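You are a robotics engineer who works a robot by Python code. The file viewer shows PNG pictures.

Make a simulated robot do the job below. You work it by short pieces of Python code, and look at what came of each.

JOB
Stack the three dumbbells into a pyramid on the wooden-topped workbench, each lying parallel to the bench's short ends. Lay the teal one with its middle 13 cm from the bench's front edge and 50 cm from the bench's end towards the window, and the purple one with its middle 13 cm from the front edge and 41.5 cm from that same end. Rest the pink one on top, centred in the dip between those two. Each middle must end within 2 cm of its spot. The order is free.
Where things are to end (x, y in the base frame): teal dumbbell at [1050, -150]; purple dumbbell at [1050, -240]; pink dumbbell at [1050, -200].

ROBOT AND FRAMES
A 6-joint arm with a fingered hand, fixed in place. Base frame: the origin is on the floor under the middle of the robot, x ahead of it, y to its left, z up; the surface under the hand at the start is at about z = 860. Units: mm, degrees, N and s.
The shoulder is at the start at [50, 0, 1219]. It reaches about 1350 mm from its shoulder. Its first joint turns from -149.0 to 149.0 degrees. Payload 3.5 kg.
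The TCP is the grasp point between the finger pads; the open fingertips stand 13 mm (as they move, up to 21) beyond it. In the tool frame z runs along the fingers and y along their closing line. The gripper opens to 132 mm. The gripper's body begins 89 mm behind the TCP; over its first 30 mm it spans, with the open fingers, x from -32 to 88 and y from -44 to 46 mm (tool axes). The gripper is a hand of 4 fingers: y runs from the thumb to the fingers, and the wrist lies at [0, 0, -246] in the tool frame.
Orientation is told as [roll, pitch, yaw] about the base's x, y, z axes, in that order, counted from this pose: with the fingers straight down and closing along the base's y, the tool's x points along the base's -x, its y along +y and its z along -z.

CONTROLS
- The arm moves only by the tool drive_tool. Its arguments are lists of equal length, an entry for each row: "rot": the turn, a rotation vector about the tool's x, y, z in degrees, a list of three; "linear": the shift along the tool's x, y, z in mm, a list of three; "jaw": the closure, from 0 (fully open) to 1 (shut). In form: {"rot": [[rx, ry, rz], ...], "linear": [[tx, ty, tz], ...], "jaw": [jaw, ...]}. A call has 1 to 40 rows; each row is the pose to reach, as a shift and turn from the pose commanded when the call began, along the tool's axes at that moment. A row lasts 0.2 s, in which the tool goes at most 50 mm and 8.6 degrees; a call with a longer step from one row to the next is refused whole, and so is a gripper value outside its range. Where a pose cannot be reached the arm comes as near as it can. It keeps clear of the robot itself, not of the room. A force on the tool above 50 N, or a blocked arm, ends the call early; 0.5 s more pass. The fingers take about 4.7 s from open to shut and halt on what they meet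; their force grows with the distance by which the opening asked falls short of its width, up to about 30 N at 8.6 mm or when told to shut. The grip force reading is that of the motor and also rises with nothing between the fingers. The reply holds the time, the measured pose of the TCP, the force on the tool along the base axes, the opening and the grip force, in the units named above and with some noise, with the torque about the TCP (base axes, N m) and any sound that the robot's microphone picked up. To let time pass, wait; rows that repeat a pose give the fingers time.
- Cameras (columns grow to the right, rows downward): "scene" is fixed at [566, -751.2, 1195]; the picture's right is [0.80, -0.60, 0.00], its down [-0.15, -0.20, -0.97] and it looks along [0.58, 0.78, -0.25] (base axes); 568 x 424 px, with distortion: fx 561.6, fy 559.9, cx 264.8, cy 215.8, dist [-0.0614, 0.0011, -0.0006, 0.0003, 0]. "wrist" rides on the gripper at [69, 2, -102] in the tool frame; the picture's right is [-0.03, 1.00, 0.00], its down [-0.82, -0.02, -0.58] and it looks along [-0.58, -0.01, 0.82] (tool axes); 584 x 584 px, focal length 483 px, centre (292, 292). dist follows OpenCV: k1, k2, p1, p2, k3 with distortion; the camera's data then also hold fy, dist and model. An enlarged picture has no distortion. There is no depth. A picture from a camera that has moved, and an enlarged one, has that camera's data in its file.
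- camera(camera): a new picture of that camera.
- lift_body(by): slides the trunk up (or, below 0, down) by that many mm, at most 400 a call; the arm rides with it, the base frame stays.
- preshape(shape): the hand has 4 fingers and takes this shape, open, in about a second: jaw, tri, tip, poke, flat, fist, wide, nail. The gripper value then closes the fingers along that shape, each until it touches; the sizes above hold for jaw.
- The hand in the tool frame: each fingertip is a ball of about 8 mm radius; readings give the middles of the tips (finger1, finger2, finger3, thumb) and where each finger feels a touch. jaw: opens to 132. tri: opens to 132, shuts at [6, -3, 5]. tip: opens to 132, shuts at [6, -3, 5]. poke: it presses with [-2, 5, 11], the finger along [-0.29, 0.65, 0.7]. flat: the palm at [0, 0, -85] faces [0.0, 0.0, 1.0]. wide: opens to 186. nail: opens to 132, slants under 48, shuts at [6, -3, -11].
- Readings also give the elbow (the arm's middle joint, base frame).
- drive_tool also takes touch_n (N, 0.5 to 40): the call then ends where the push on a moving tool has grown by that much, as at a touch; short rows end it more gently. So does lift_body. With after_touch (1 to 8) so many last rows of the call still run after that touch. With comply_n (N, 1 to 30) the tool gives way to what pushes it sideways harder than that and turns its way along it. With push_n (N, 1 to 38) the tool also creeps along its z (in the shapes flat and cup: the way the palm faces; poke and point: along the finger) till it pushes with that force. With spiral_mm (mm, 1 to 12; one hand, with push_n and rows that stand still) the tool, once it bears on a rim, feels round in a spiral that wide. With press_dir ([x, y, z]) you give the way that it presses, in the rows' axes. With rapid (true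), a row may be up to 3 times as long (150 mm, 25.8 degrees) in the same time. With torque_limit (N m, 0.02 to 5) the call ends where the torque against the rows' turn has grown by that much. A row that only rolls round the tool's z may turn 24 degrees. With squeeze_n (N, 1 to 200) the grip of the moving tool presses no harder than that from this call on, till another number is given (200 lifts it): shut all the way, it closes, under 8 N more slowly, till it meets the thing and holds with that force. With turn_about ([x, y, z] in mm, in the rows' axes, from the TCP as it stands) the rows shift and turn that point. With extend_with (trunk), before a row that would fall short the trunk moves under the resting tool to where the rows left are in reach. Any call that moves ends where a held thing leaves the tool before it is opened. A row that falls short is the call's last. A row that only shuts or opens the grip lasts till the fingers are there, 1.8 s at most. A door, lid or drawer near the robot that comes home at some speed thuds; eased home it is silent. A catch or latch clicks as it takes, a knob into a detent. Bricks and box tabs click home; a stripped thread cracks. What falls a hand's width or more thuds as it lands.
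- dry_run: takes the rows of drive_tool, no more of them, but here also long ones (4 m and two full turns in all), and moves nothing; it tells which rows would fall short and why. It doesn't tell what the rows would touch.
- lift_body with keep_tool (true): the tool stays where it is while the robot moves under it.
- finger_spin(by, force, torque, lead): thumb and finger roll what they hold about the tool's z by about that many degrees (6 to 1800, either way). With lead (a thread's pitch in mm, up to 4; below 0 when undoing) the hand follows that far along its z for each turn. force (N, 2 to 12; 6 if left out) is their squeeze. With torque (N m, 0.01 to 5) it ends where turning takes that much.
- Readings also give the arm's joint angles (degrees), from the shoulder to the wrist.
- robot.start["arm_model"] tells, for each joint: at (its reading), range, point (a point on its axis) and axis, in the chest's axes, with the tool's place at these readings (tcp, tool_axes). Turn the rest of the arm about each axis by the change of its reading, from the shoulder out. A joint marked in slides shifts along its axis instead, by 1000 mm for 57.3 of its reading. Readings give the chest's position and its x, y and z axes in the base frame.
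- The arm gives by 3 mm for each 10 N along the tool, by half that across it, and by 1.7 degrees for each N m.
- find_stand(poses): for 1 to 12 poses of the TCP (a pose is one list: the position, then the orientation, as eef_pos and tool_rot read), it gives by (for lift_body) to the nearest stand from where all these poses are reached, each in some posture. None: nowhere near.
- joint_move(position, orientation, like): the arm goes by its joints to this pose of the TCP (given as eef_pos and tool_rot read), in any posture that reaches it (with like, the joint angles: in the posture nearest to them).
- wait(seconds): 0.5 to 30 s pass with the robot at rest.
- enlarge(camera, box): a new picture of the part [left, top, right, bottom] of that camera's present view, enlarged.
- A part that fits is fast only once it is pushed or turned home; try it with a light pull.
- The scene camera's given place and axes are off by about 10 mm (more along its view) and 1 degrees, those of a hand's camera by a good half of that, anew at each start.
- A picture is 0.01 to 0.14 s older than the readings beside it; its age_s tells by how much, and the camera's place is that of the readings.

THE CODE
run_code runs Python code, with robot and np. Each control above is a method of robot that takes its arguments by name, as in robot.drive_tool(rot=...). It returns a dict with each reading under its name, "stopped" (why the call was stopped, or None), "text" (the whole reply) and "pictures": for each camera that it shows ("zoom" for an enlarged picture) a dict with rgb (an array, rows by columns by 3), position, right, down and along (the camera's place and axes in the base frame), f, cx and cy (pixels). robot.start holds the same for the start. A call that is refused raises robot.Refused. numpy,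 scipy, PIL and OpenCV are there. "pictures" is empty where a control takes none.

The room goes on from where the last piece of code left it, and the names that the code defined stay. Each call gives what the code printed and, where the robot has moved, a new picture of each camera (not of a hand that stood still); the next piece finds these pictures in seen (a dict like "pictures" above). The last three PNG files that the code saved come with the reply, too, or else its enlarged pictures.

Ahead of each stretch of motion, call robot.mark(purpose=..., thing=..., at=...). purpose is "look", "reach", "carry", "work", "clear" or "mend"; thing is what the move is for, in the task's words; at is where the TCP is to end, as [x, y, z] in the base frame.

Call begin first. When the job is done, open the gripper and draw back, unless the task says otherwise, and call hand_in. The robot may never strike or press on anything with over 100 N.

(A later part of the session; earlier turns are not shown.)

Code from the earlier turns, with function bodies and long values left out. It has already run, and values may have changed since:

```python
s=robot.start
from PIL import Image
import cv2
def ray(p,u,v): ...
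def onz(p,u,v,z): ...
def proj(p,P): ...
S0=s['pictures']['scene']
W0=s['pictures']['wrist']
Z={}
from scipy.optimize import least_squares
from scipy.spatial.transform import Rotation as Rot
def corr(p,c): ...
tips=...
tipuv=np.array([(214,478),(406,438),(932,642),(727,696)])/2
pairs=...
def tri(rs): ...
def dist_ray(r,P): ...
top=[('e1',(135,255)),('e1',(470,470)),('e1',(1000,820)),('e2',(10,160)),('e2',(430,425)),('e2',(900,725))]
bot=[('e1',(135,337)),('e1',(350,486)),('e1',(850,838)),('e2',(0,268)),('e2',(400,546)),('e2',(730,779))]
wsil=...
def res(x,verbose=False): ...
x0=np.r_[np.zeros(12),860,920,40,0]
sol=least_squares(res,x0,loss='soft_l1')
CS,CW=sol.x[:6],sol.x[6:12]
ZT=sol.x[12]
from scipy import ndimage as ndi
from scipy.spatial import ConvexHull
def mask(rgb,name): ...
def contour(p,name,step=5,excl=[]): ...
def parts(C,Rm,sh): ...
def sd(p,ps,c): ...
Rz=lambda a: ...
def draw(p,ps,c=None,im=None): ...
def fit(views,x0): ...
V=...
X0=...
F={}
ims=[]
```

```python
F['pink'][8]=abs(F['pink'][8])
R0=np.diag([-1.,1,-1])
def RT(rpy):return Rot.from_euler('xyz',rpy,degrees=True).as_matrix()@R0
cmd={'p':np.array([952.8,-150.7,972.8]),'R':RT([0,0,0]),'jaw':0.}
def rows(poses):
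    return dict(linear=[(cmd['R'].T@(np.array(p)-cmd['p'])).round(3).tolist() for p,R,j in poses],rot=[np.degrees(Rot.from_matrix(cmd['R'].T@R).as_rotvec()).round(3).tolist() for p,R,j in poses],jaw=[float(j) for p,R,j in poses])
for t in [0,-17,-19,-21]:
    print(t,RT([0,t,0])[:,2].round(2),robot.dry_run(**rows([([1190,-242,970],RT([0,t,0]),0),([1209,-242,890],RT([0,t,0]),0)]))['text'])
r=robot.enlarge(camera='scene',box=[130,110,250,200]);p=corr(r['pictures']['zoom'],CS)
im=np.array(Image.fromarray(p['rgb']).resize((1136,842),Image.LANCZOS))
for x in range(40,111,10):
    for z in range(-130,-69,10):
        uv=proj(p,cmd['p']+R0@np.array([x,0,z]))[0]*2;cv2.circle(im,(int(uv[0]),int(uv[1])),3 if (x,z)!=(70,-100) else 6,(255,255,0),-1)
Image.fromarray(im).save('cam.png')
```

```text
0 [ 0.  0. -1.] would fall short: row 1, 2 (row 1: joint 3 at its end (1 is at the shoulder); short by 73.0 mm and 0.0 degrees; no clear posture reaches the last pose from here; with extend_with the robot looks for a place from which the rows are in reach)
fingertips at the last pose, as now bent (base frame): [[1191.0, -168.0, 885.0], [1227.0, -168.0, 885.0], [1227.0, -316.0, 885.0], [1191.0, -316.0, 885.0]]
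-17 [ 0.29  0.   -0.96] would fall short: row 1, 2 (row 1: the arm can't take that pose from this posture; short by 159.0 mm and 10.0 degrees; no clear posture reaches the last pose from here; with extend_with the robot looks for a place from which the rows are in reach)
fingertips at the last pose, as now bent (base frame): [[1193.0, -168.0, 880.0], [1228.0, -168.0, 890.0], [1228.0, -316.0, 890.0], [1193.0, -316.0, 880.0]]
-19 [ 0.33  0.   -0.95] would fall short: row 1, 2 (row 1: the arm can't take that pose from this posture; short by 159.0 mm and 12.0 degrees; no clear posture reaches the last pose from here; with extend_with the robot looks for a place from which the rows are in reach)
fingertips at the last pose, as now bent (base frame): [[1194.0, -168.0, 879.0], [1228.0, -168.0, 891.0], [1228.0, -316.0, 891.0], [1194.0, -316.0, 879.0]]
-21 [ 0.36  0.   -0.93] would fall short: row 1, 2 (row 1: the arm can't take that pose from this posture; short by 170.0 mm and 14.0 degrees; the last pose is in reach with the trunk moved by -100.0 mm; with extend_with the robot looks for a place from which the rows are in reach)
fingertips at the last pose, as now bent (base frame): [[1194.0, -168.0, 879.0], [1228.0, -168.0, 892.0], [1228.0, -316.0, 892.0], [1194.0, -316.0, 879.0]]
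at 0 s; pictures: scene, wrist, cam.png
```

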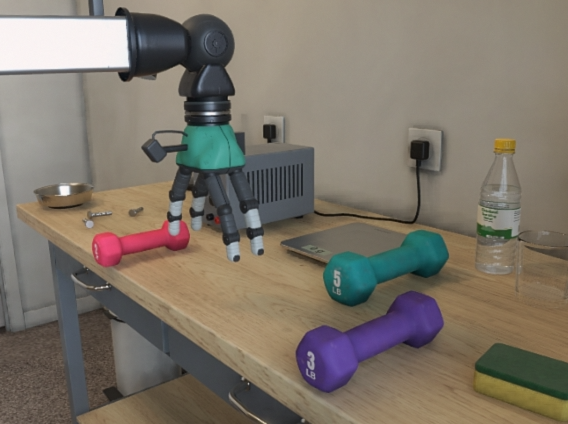

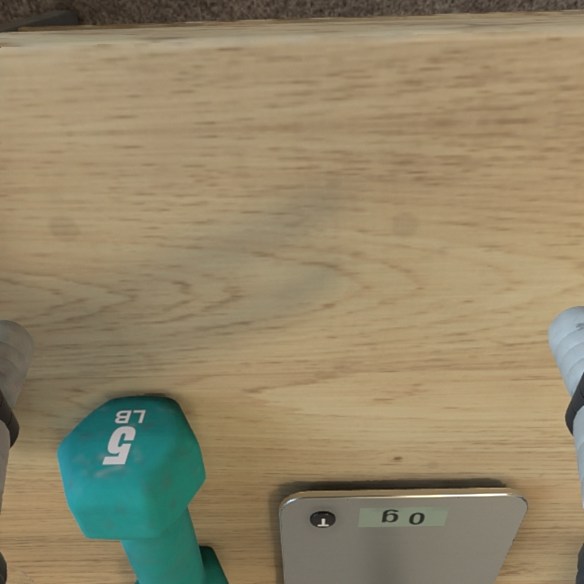

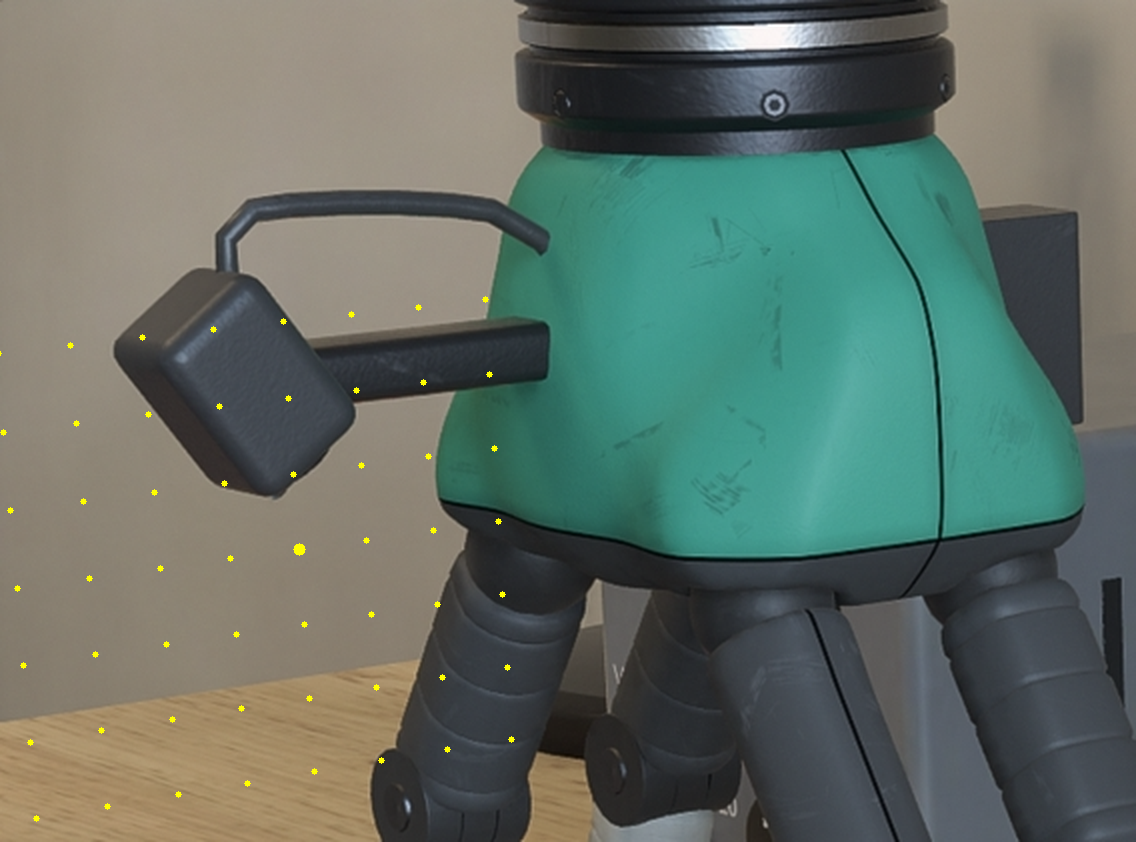

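```python
p0=cmd['p'].copy()
def dr(poses):return robot.dry_run(**rows(poses))['text'].split('\nfingertips')[0]
for dz in [80,50,20,-10,-20,-40,-60,-85,-120]:
    print(dz,dr([(p0+[0,0,dz],RT([0,0,0]),0)]))
for t in [-3,-8,-15,-21]:
    R=RT([0,t,0]);print('tilt about wrist',t,dr([(p0+[0,0,246.3]+246.3*R[:,2],R,0)]))
    print('tilt at tcp',t,dr([(p0,R,0)]))
for t in [-19,-20,-21,-22]:
    print(t,robot.find_stand(poses=[[1209,-242,890,0,t,0]])['text'])
print(robot.find_stand(poses=[[1209,-242,890,0,-21,0],[1209,-242,930,0,-21,0]])['text'])
print(robot.find_stand(poses=[[1209,-242,890,0,-21,0],[1209,-242,970,0,-21,0]])['text'])
```

```text
80 would fall short: row 1 (row 1: the arm can't take that pose from this posture; short by 81.0 mm and 0.0 degrees; no clear posture reaches the last pose from here; with extend_with the robot looks for a place from which the rows are in reach)
50 would fall short: row 1 (row 1: the arm can't take that pose from this posture; short by 51.0 mm and 0.0 degrees; the last pose is in reach with the trunk moved by 50.0 mm; with extend_with the robot looks for a place from which the rows are in reach)
20 would fall short: row 1 (row 1: the arm can't take that pose from this posture; short by 20.0 mm and 0.0 degrees; no clear posture reaches the last pose from here; with extend_with the robot looks for a place from which the rows are in reach)
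-10 would fall short: row 1 (row 1: the arm can't take that pose from this posture; short by 10.0 mm and 0.0 degrees; no clear posture reaches the last pose from here; with extend_with the robot looks for a place from which the rows are in reach)
-20 would fall short: row 1 (row 1: the arm can't take that pose from this posture; short by 20.0 mm and 0.0 degrees; no clear posture reaches the last pose from here; with extend_with the robot looks for a place from which the rows are in reach)
-40 would fall short: row 1 (row 1: the arm can't take that pose from this posture; short by 39.0 mm and 0.0 degrees; no clear posture reaches the last pose from here; with extend_with the robot looks for a place from which the rows are in reach)
-60 would fall short: row 1 (row 1: the arm can't take that pose from this posture; short by 60.0 mm and 0.0 degrees; no clear posture reaches the last pose from here; with extend_with the robot looks for a place from which the rows are in reach)
-85 would fall short: row 1 (row 1: the arm can't take that pose from this posture; short by 84.0 mm and 0.0 degrees; no clear posture reaches the last pose from here; with extend_with the robot looks for a place from which the rows are in reach)
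-120 would fall short: row 1 (row 1: the arm can't take that pose from this posture; short by 119.0 mm and 0.0 degrees; no clear posture reaches the last pose from here; with extend_with the robot looks for a place from which the rows are in reach)
tilt about wrist -3 every row is in reach
tilt at tcp -3 every row is in reach
tilt about wrist -8 every row is in reach
tilt at tcp -8 every row is in reach
tilt about wrist -15 would fall short: row 1 (row 1: the arm can't take that pose from this posture; short by 43.0 mm and 10.0 degrees; another posture of the arm reaches the last pose; with extend_with the robot looks for a place from which the rows are in reach)
tilt at tcp -15 would fall short: row 1 (row 1: the arm can't take that pose from this posture; short by 2.0 mm and 8.0 degrees; no clear posture reaches the last pose from here; it does with the tool turned by [0.0, 15.0, 0.0] degrees about the base axes; with extend_with the robot looks for a place from which the rows are in reach)
tilt about wrist -21 would fall short: row 1 (row 1: the arm can't take that pose from this posture; short by 80.0 mm and 19.0 degrees; another posture of the arm reaches the last pose; with extend_with the robot looks for a place from which the rows are in reach)
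tilt at tcp -21 would fall short: row 1 (row 1: the arm can't take that pose from this posture; short by 2.0 mm and 14.0 degrees; no clear posture reaches the last pose from here; it does with the tool turned by [0.0, 15.0, 0.0] degrees about the base axes; with extend_with the robot looks for a place from which the rows are in reach)
-19 by: None
-20 by: None
-21 by: None
-22 by: None
by: None
by: None
at 0 s; pictures: scene, wrist
```

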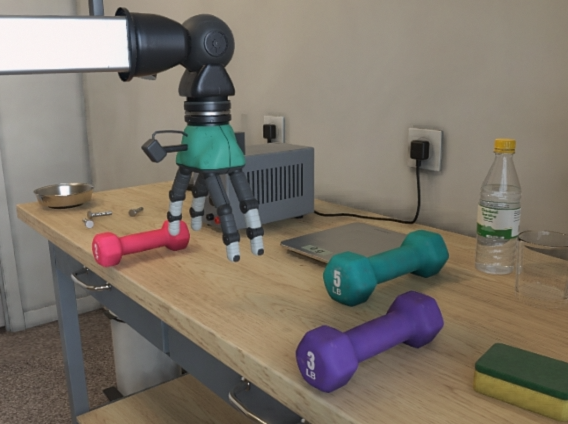

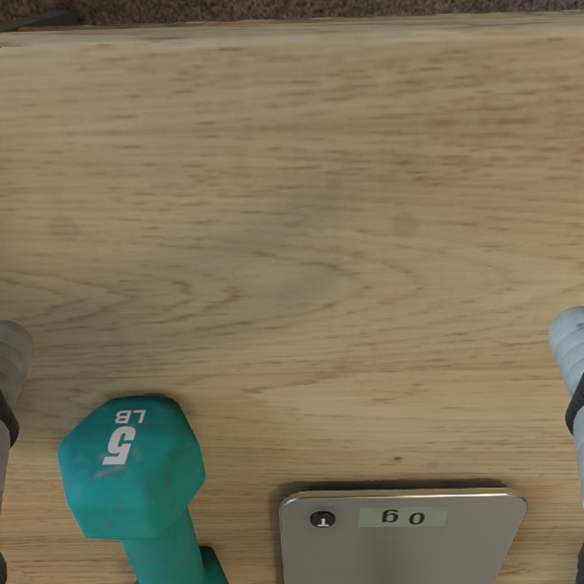

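```python
WL=246.3
def path(xy,rpy,jaw,n,via=None):
    w0=cmd['p']-WL*cmd['R'][:,2];R1=RT(rpy);rv=Rot.from_matrix(cmd['R'].T@R1).as_rotvec();out=[]
    a=cmd['p'][:2];b=np.array(xy,float);c=(a+b)/2 if via is None else np.array(via,float)
    for i in range(1,n+1):
        t=i/n;u=t*t*(3-2*t);R=cmd['R']@Rot.from_rotvec(rv*u).as_matrix()
        q=(1-u)**2*a+2*u*(1-u)*c+u*u*b
        out.append((np.r_[q,w0[2]+WL*R[2,2]],R,cmd['jaw']+(jaw-cmd['jaw'])*min(1,t*1.15)))
    return out
for t in [-18,-19,-20,-21,-22]:
    P=path([1209,-242],[0,t,0],0.38,13);print(t,P[-1][0],dr(P))
```

```text
-18 [1209.         -242.          984.85478004] every row is in reach
-19 [1209.         -242.          986.21877483] every row is in reach
-20 [1209.        -242.         987.6537075] every row is in reach
-21 [1209.         -242.          989.15914095] every row is in reach
-22 [1209.         -242.          990.73461662] every row is in reach
at 0 s; pictures: scene, wrist
```

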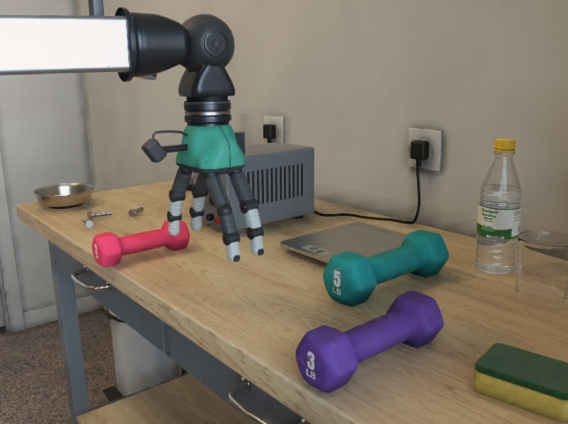

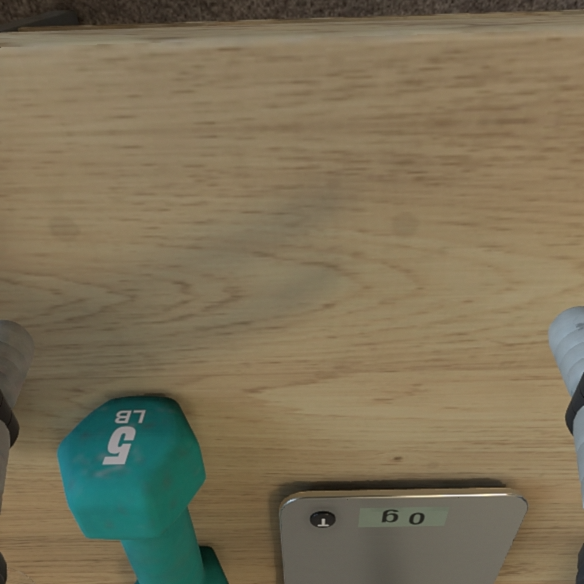

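```python
LOG=[]
def show(r):
    LOG.append(r);print('\n'.join(l for l in r['text'].split('\n') if not l.startswith(('chest axes','elbow'))))
def go(P,**k):
    r=robot.drive_tool(**rows(P),**k);show(r)
    if r['stopped'] is None:cmd.update(p=np.array(P[-1][0],float),R=P[-1][1],jaw=P[-1][2])
    else:print('STOPPED',r['stopped']);cmd.update(p=np.array(r['eef_pos']),R=RT(r['tool_rot']))
    return r
def lift(by,**k):
    r=robot.lift_body(by=float(by),**k);show(r)
    if r['stopped'] is None:cmd['p']=cmd['p']+[0,0,by]
    else:print('STOPPED',r['stopped']);cmd['p'][2]=r['chest position'][2]+WL*cmd['R'][2,2]
    return r
robot.mark(purpose='reach',thing='teal dumbbell',at=[1209,-242,890])
r=go(path([1209,-242],[0,-19,0],0.42,13))
```

```text
clock: 3.0
eef_pos: [1208.5, -241.4, 986.2]
tool_rot: [0.1, -19.0, 0.0]
force: [-0.5, 1.9, -0.6]
wrist_torque: [-0.01, 0.02, 0.01]
finger_gap: 77.4
finger_force: 0.0
shape: jaw
fingertips: [[18.0, 45.9, 4.3], [-18.2, 46.1, 4.8], [-17.9, -45.9, 5.2], [18.0, -45.3, 5.0]]
joint angles: [12.7, 0.0, 17.6, 18.2, 4.5, -71.6, -103.5]
joints allow a turn about the tool's z of: [270.0, -60.0]
trunk travel left (down, up): [-884.0, 86.0]
chest position: [1.2, -0.3, 1219.7]
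at 3 s; pictures: scene, wrist
```

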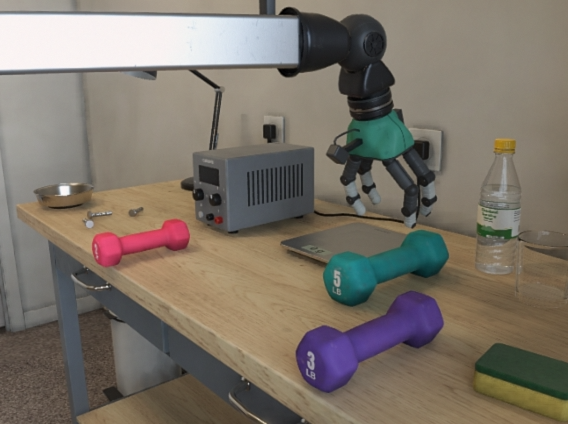

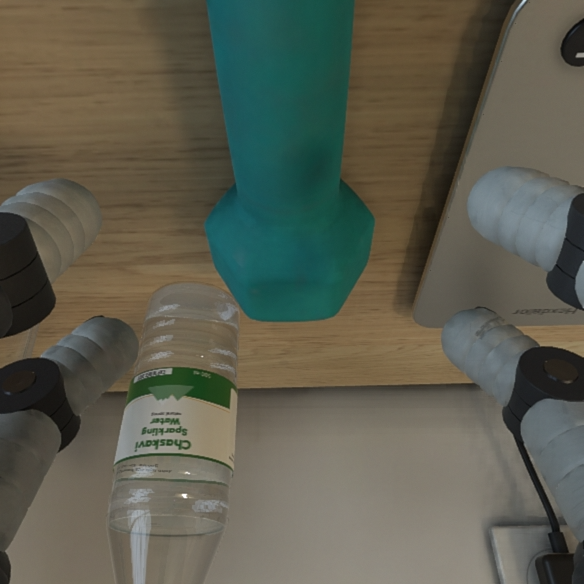

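```python
def tipsW(r):return [np.array(r['eef_pos'])+RT(r['tool_rot'])@np.array(t) for t in r['fingertips']]
def drawtips(p,im,r):
    for P in tipsW(r):
        uv=proj(p,P)[0];d=(P-p['position'])@p['along'];cv2.circle(im,(int(uv[0]),int(uv[1])),int(8*p['f']/d),(255,0,0),1)
    return im
def PS(n):x=F[n];return parts(np.array([x[0],x[1],ZT+x[5]/2]),Rz(x[2]),x[3:])
W1=seen['wrist'];r1=r
Z['h1']=robot.enlarge(camera='scene',box=[320,145,450,242])['pictures']['zoom']
Z['pink1']=robot.enlarge(camera='scene',box=[85,200,200,285])['pictures']['zoom']
p=corr(W1,CW);a=drawtips(p,draw(p,PS('teal')),r)
p=corr(Z['h1'],CS);b=drawtips(p,p['rgb'].copy(),r)
Image.fromarray(a).resize((1168,1168),Image.LANCZOS).save('a.png');Image.fromarray(b).resize((1136,842),Image.LANCZOS).save('b.png')
x,e=fit(V['teal']+[(corr(W1,CW),contour(W1,'teal',excl=[(0,335,584,584)]))],F['teal']);print(x.round(1),e)
```

```text
[1207.7 -242.2   -0.   212.8   41.8   67.3    7.    31.2   21.1] 0.24496961744625834
at 3 s; pictures: a.png, b.png
```

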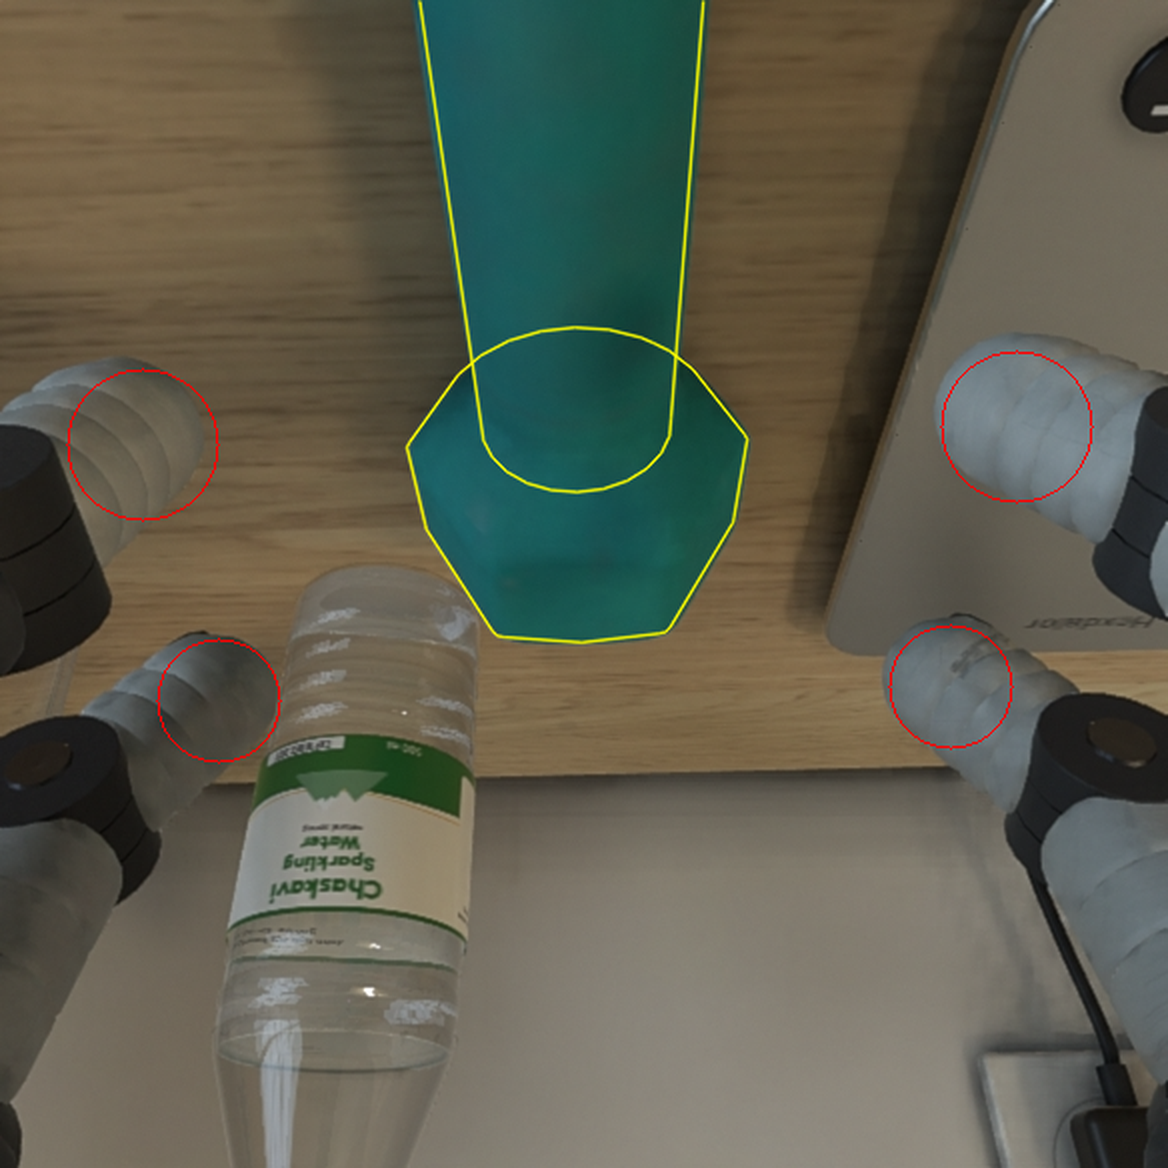

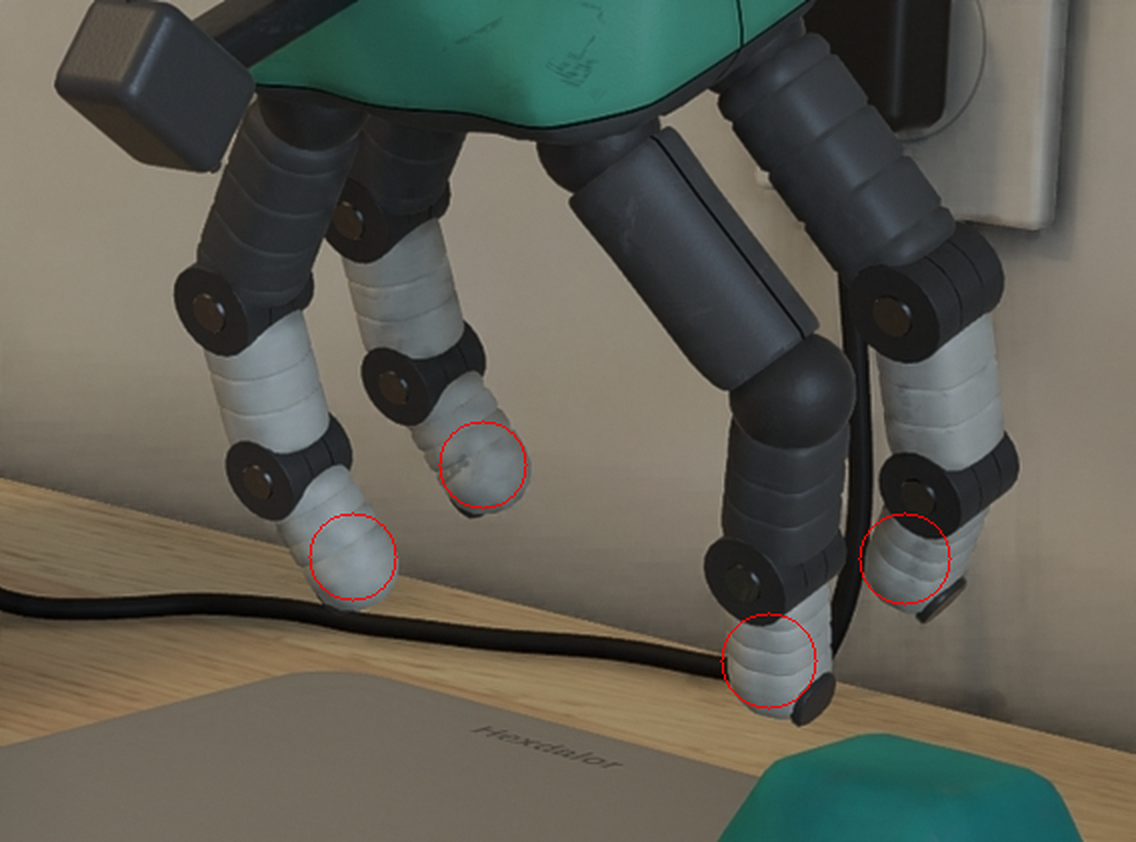

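```python
r=lift(-99)
def jawto(j,n=1,**k):return go([(cmd['p'].copy(),cmd['R'],j)]*n,**k)
if r['stopped'] is None:
    r=jawto(1.0,2)
    print(np.round(tipsW(r),1))
```

```text
clock: 4.7
eef_pos: [1208.7, -241.9, 885.8]
tool_rot: [0.1, -19.0, 0.1]
force: [0.5, 0.0, -0.4]
wrist_torque: [-0.02, -0.01, -0.05]
finger_gap: 77.4
finger_force: 0.0
shape: jaw
fingertips: [[18.0, 45.9, 4.3], [-18.2, 46.1, 4.8], [-17.9, -45.9, 5.2], [18.0, -45.3, 5.0]]
joint angles: [12.7, 0.0, 17.7, 18.1, 4.5, -71.6, -103.5]
trunk travel left (down, up): [-785.0, 185.0]
chest position: [-0.1, 0.2, 1119.9]
clock: 7.5
eef_pos: [1210.0, -242.9, 885.5]
tool_rot: [0.2, -18.8, 0.4]
force: [-2.1, -0.9, -10.7]
mean force: [-0.66, -0.42, -1.52]
wrist_torque: [0.04, -0.16, 0.14]
finger_gap: 28.2
finger_force: 30.4
shape: jaw
fingertips: [[18.0, 18.5, 4.8], [-18.4, 25.4, 5.1], [-18.5, -24.6, 3.7], [18.8, -17.1, 3.9]]
touch: [[16.5, 14.9, 0.7], [-19.2, 20.8, 2.5], [-19.2, -19.2, 3.3], [18.2, -16.8, -4.9]]
joint angles: [12.7, 0.0, 17.7, 18.1, 4.7, -71.5, -103.8]
joints allow a turn about the tool's z of: [270.0, -60.0]
trunk travel left (down, up): [-785.0, 185.0]
chest position: [1.5, -0.1, 1120.4]
[[1194.4 -224.5  875.2]
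 [1228.9 -217.4  886.7]
 [1228.9 -267.4  887.9]
 [1193.6 -260.1  875.7]]
at 7 s; pictures: scene, wrist
```

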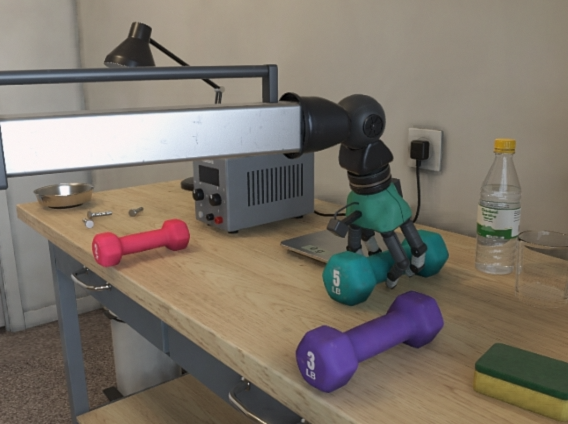

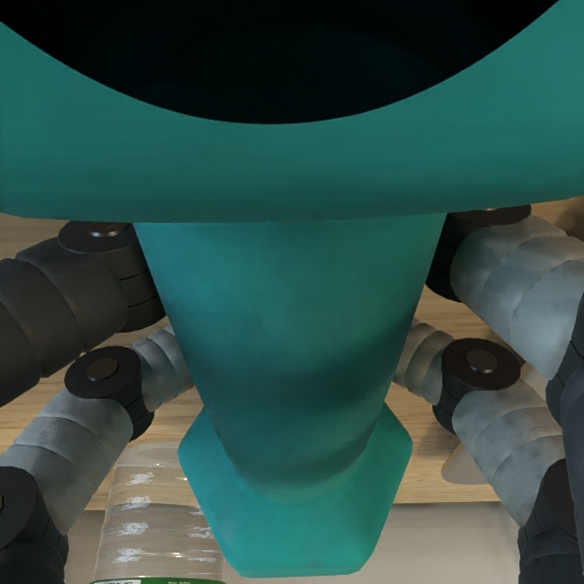

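```python
robot.mark(purpose='carry',thing='teal dumbbell',at=[1050,-153,886])
r=lift(48)
def zoom(box,cam='scene'):return corr(robot.enlarge(camera=cam,box=box)['pictures']['zoom'],CS if cam=='scene' else CW)
def autobox(C,m=135):
    p=corr(S0,CS);uv=proj(p,C)[0];w=m*p['f']/((np.array(C)-p['position'])@p['along']);return [int(uv[0]-w),int(uv[1]-w*.74),int(uv[0]+w),int(uv[1]+w*.74)]
def Rm(a):return Rot.from_euler('xyz',a,degrees=True).as_matrix()
def fit6(n,views,x0,w=(.05,.05,.05,.05,.05,.05)):
    x0=np.array(x0,float)
    def f(x):
        ps=parts(x[:3],Rm(x[3:]),F[n][3:])
        return np.concatenate([sd(p,ps,c)*((x[:3]-p['position'])@p['along'])/p['f'] for p,c in views]+[(x-x0)*np.array(w)])
    r=least_squares(f,x0,loss='cauchy',f_scale=2);r=least_squares(f,r.x,loss='cauchy',f_scale=0.4);return r.x,np.median(abs(r.fun))
def look(n,x0,fn='a.png'):
    p=zoom(autobox(x0[:3]));c=contour(p,n);x,e=fit6(n,[(p,c)],x0);print(n,x.round(1),round(e,2))
    Image.fromarray(draw(p,parts(x[:3],Rm(x[3:]),F[n][3:]))).resize((1136,842),Image.LANCZOS).save(fn);return x
xt=look('teal',[1208,-242,r['eef_pos'][2]+8,0,0,0])
```

```text
clock: 8.8
eef_pos: [1212.2, -241.7, 936.2]
tool_rot: [0.1, -18.5, 0.1]
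force: [0.0, -0.3, -22.2]
wrist_torque: [-0.07, 0.11, -0.01]
finger_gap: 21.7
finger_force: 30.1
shape: jaw
fingertips: [[17.6, 3.9, -1.0], [-17.5, 23.2, 5.0], [-17.5, -19.8, 4.4], [19.1, -6.1, -0.4]]
touch: [[16.3, 20.3, -21.1], [-19.2, 18.3, 2.1], [-19.5, -17.3, 1.8], [15.6, -15.2, -21.2]]
joint angles: [12.6, 0.0, 17.7, 18.2, 4.4, -71.8, -103.4]
trunk travel left (down, up): [-833.0, 137.0]
chest position: [3.0, 0.3, 1173.8]
teal [1214.1 -241.8  958.3   -3.5   14.6   -1.9] 0.72
at 9 s; pictures: scene, wrist, a.png
```

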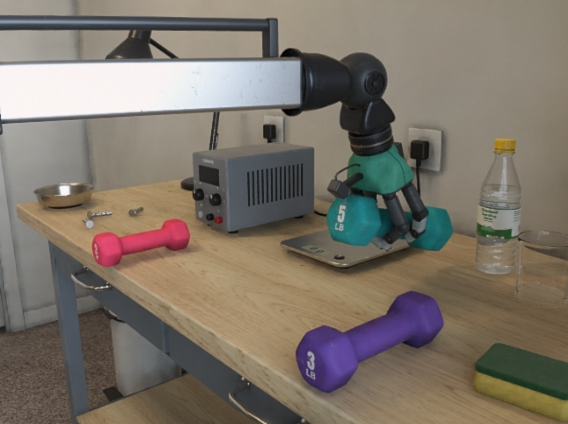

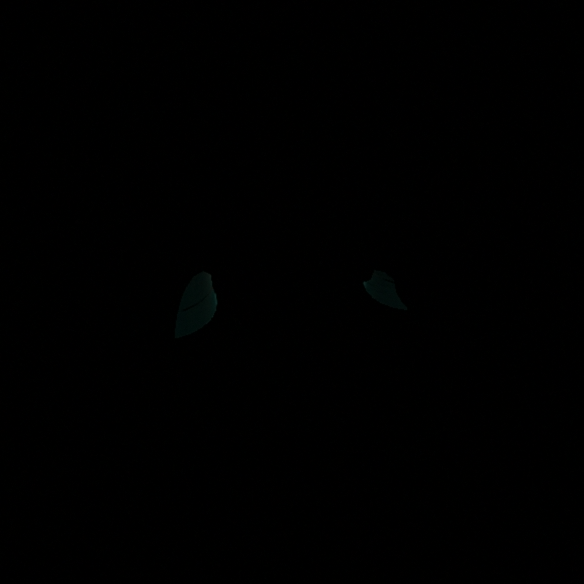

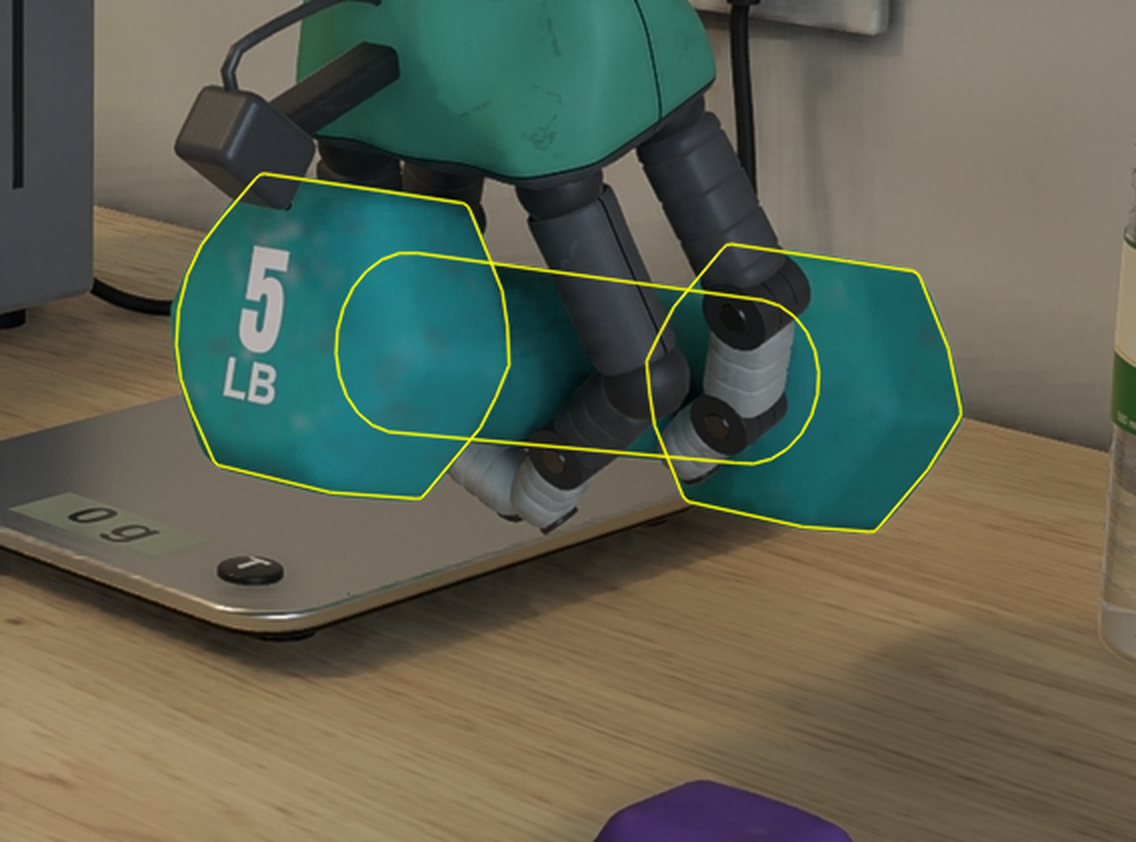

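```python
P=path([1052,-153],[0,-26.5,0],1.0,12,via=[1110,-215]);t=dr(P);print(t)
if t.startswith('every'):
    r=go(P);print(np.round(tipsW(r),1))
def contour2(p,n,step=4):
    c=contour(p,n,step);h=cv2.cvtColor(p['rgb'],cv2.COLOR_RGB2HSV).astype(int)
    g=ndi.binary_dilation(ndi.binary_opening((h[...,1]<50)&(p['rgb'][...,2].astype(int)>=p['rgb'][...,0].astype(int)-6),iterations=2),iterations=5)
    return c[~g[c[:,1].astype(int),c[:,0].astype(int)]]
def look(n,x0,fn='a.png',w=(.05,)*6):
    p=zoom(autobox(x0[:3]));c=contour2(p,n);x,e=fit6(n,[(p,c)],x0,w);print(n,x.round(1),round(e,2))
    Image.fromarray(draw(p,parts(x[:3],Rm(x[3:]),F[n][3:]),c)).resize((1136,842),Image.LANCZOS).save(fn);return x
xt=look('teal',[1050,-153,r['eef_pos'][2]+22,0,7,0])
```

```text
every row is in reach
clock: 12.8
eef_pos: [1051.5, -153.0, 949.9]
tool_rot: [0.0, -26.4, 0.0]
force: [-0.4, 0.0, -23.1]
wrist_torque: [-0.03, 0.02, 0.02]
finger_gap: 21.7
finger_force: 30.1
shape: jaw
fingertips: [[17.6, 3.9, -1.0], [-17.5, 23.2, 5.0], [-17.5, -19.8, 4.4], [19.1, -6.1, -0.4]]
touch: [[16.1, 21.6, -21.2], [-19.6, 19.4, 1.9], [-20.2, -18.0, 2.1], [17.5, -14.6, -21.3]]
joint angles: [9.8, 0.0, 11.9, 12.3, 4.9, -63.8, -100.9]
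joints allow a turn about the tool's z of: [270.0, -70.0]
trunk travel left (down, up): [-833.0, 137.0]
chest position: [1.4, -0.2, 1172.6]
[[1035.3 -149.1  943. ]
 [1069.4 -129.8  953.2]
 [1069.1 -172.8  953.7]
 [1034.2 -159.1  941.8]]
teal [1050.8 -155.1  972.6   -4.3    6.2   -2.4] 0.3
at 13 s; pictures: scene, wrist, a.png
```

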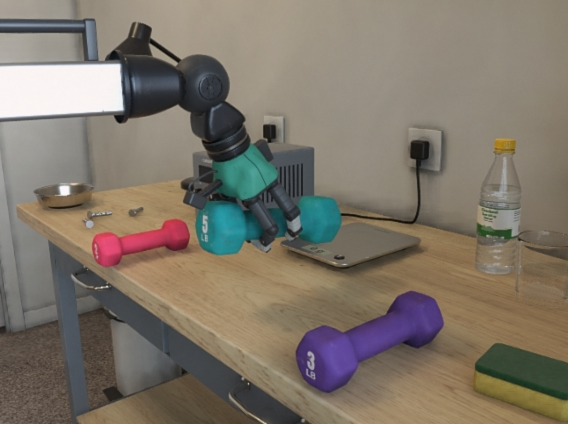

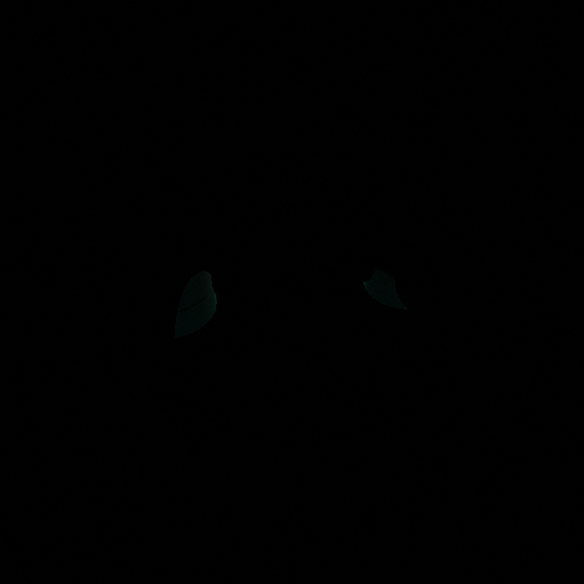

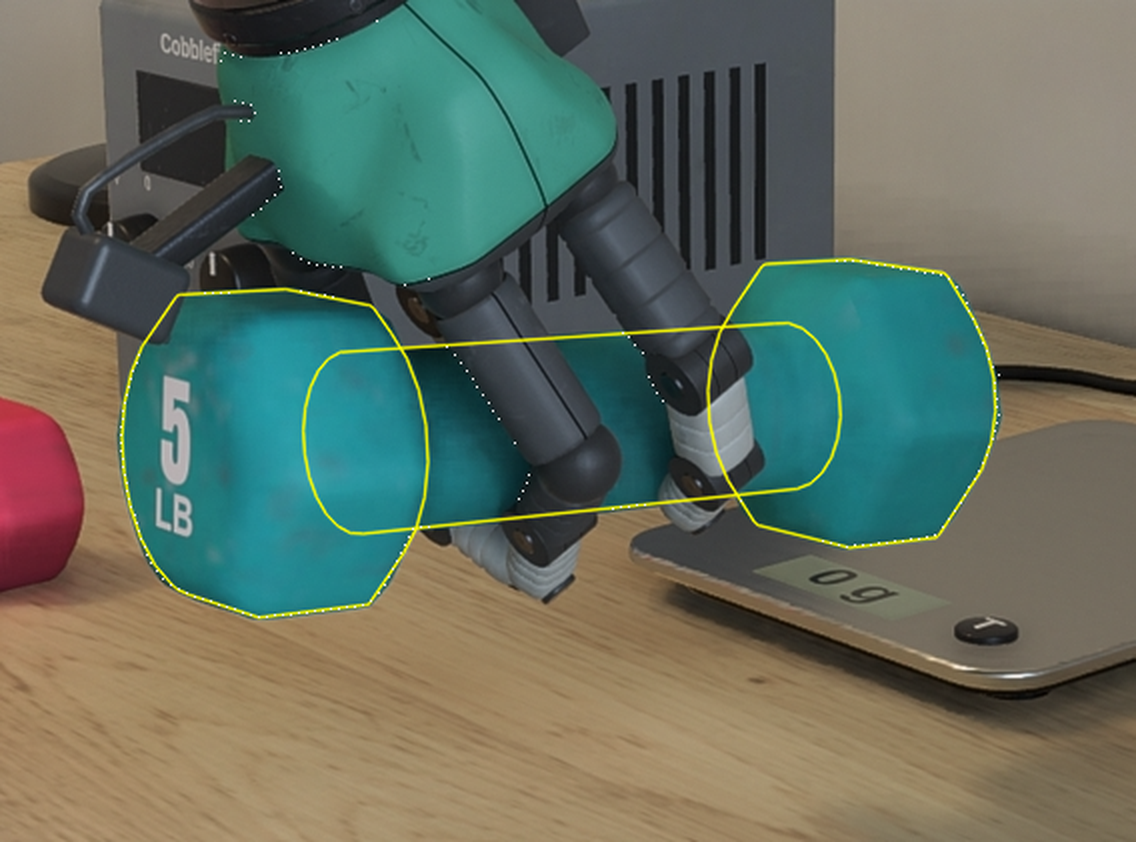

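```python
r=lift(-68,touch_n=6);print(np.round(tipsW(r),1),cmd)
xt=look('teal',[1050,-154,r['eef_pos'][2]+22,-3,6,-2])
```

```text
clock: 18.0
eef_pos: [1051.5, -154.1, 882.9]
tool_rot: [0.1, -26.8, 0.0]
force: [-0.1, 0.6, -21.2]
wrist_torque: [-0.04, -0.08, 0.01]
finger_gap: 21.9
finger_force: 29.6
shape: jaw
fingertips: [[17.6, 3.9, -1.0], [-17.5, 23.2, 5.0], [-17.5, -19.8, 4.4], [18.5, -7.2, 0.1]]
touch: [[16.9, 21.1, -20.4], [-19.7, 18.9, 2.3], [-19.8, -16.5, 2.2], [15.3, -15.5, -21.1]]
joint angles: [9.9, 0.0, 11.9, 12.3, 5.1, -63.6, -101.1]
trunk travel left (down, up): [-765.0, 205.0]
chest position: [1.9, 0.1, 1105.4]
[[1035.3 -150.2  875.9]
 [1069.4 -130.9  886.4]
 [1069.1 -173.9  886.8]
 [1035.  -161.3  874.5]] {'p': array([1052.        , -153.        ,  879.67766674]), 'R': array([[-0.89493436,  0.        ,  0.44619781],
       [ 0.        ,  1.        ,  0.        ],
       [-0.44619781,  0.        , -0.89493436]]), 'jaw': 1.0}
teal [1052.6 -151.   903.9   -4.6    4.9   -2.7] 0.36
at 18 s; pictures: scene, wrist, a.png
```

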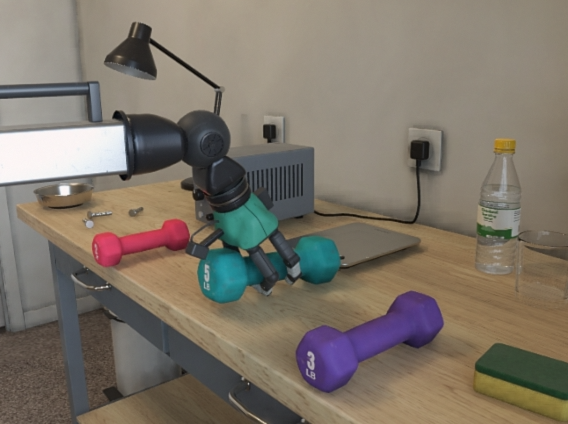

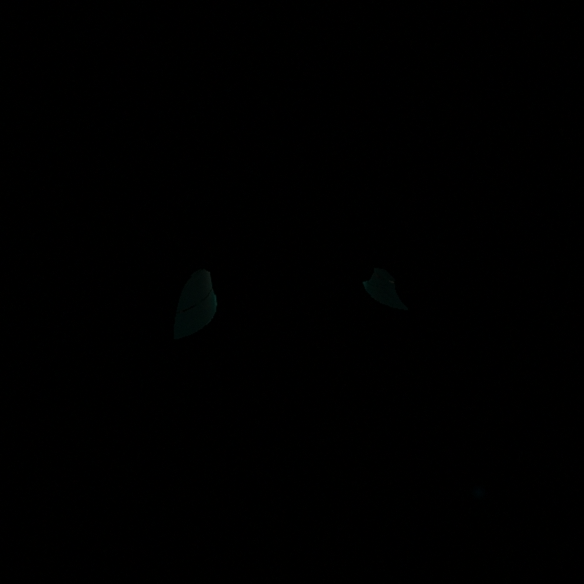

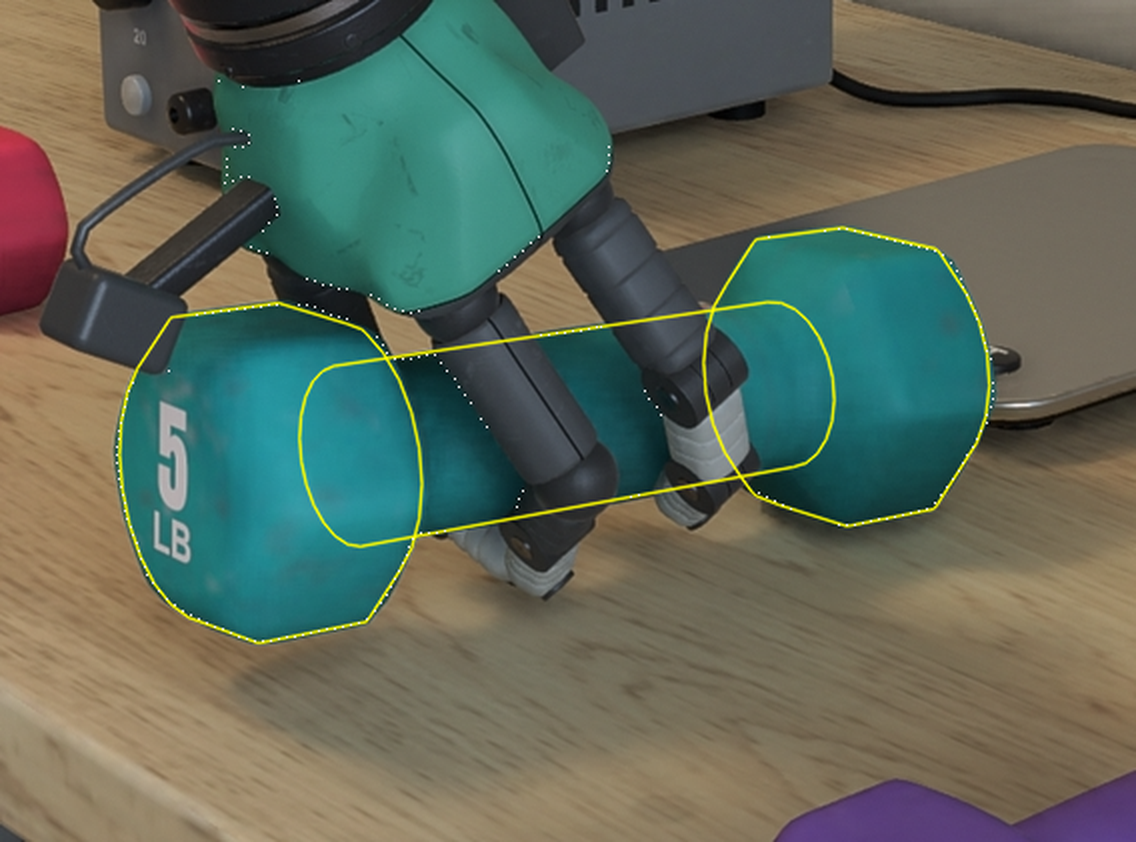

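```python
robot.mark(purpose='clear',thing='teal dumbbell',at=[1052,-153,965])
js=list(np.linspace(0.93,0.66,16))+[0.62,0.58,0.54,0.50,0.48]
r=go([(cmd['p'].copy(),cmd['R'],j) for j in js]);print(np.round(tipsW(r),1))
xt=look('teal',[1050,-153,894,0,0,-1],w=(.05,.05,3,1,1,.05))
```

```text
clock: 23.5
eef_pos: [1047.4, -155.3, 881.4]
tool_rot: [-1.0, -26.4, 0.4]
force: [0.4, -1.7, 24.1]
mean force: [0.49, -0.05, 4.52]
wrist_torque: [-0.27, 0.34, 0.03]
finger_gap: 55.8
finger_force: 0.0
shape: jaw
fingertips: [[18.2, 25.4, 2.7], [-18.0, 37.3, 5.9], [-18.2, -34.4, 5.2], [18.1, -36.6, 5.0]]
touch: [[22.9, 24.3, 11.8], -, -, [21.9, -40.5, 13.8]]
joint angles: [9.6, 0.0, 11.9, 12.3, 3.8, -64.0, -100.6]
joints allow a turn about the tool's z of: [270.0, -70.0]
trunk travel left (down, up): [-765.0, 205.0]
chest position: [-2.0, -0.6, 1100.2]
[[1032.3 -130.1  870.5]
 [1066.2 -118.   883.5]
 [1066.  -189.7  885.4]
 [1033.4 -192.1  869.4]]
teal [1050.9 -148.3  894.6   -2.2   -0.4   -5.7] 0.34
at 24 s; pictures: scene, wrist, a.png
```

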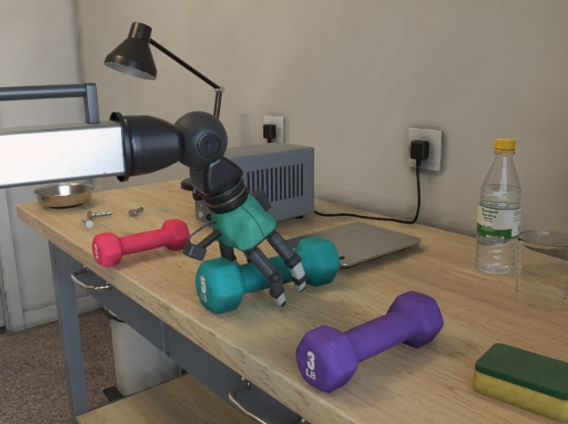

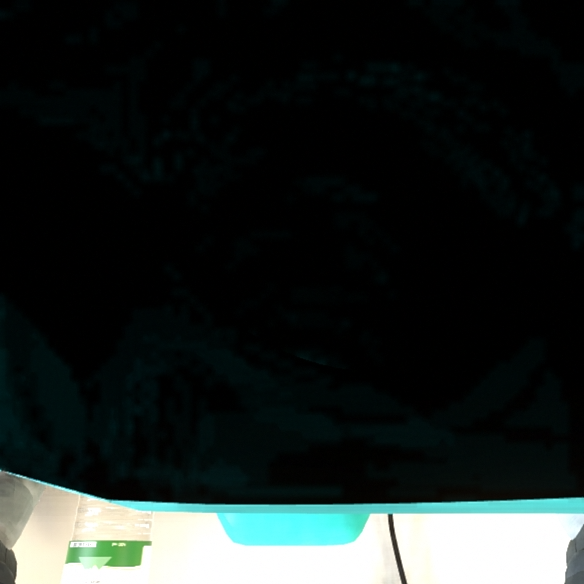

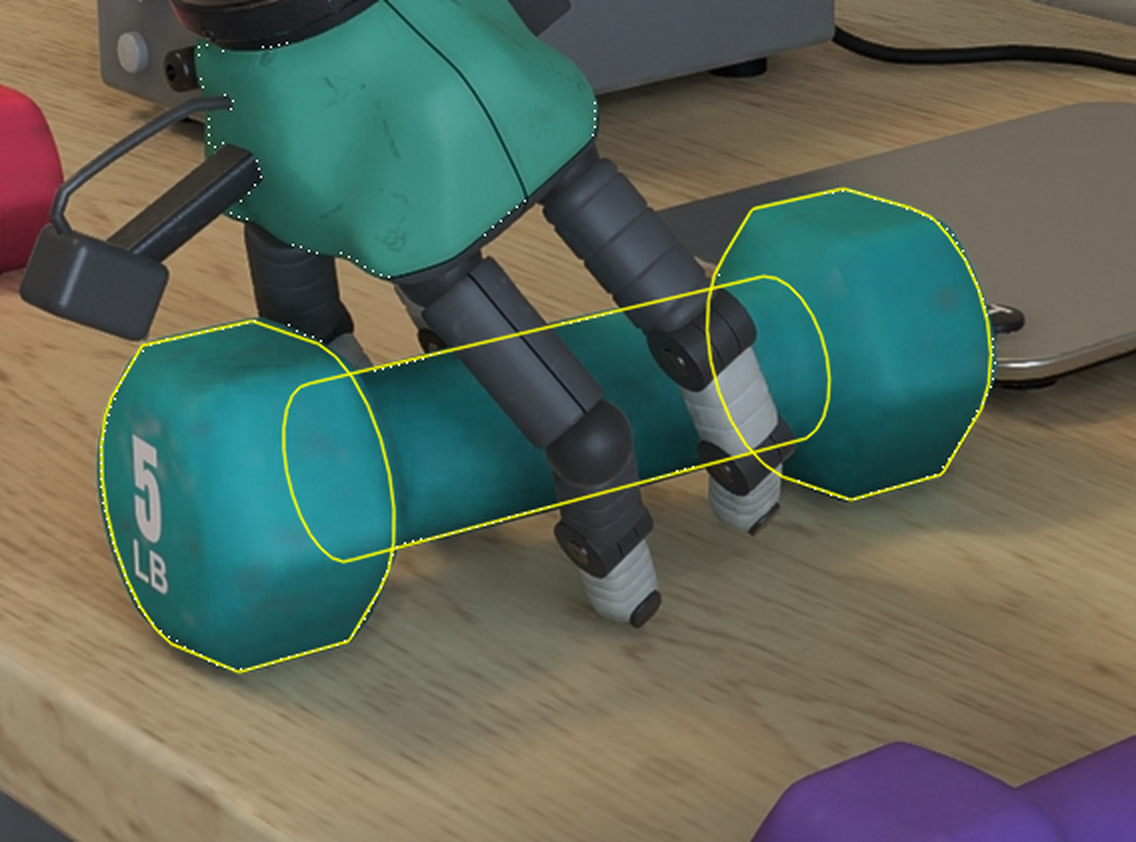

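```python
robot.mark(purpose='clear',thing='teal dumbbell',at=[1052,-153,917])
r=lift(37.5);print(np.round(tipsW(r),1))
p=zoom(autobox(xt[:3]));c=contour2(p,'teal')
x,e=fit6('teal',[(p,c)],[1050,-150,ZT+F['teal'][5]/2,0,0,-4],w=(.05,.05,30,30,30,.05));print(x.round(1),e)
x2,e=fit([(p,c[abs(sd(p,parts(x[:3],Rm(x[3:]),F['teal'][3:]),c))<6])],np.r_[x[:2],x[5],F['teal'][3:]]);print(x2.round(1),e)
Image.fromarray(draw(p,parts(x[:3],Rm(x[3:]),F['teal'][3:]),c)).resize((1136,842),Image.LANCZOS).save('a.png')
```

```text
clock: 24.8
eef_pos: [1048.4, -152.7, 916.2]
tool_rot: [0.0, -26.3, -0.1]
force: [0.1, 1.1, -0.4]
wrist_torque: [-0.01, 0.02, 0.0]
finger_gap: 69.9
finger_force: 0.1
shape: jaw
fingertips: [[17.3, 43.4, 5.2], [-17.9, 42.0, 5.9], [-19.1, -42.0, 5.4], [19.3, -43.2, 5.8]]
joint angles: [9.8, 0.0, 11.9, 12.3, 4.9, -64.1, -100.8]
trunk travel left (down, up): [-802.0, 168.0]
chest position: [-1.0, -0.5, 1139.1]
[[1035.3 -109.3  903.9]
 [1067.1 -110.7  918.8]
 [1067.8 -194.7  919.8]
 [1033.6 -195.9  902.4]]
[1052.2 -146.8  894.    -0.    -0.5   -5.8] 0.26952938827935197
[1052.8 -146.6   -5.   217.4   45.1   67.1    7.6   29.5   20.9] 0.1804440973062673
at 25 s; pictures: scene, wrist, a.png
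```

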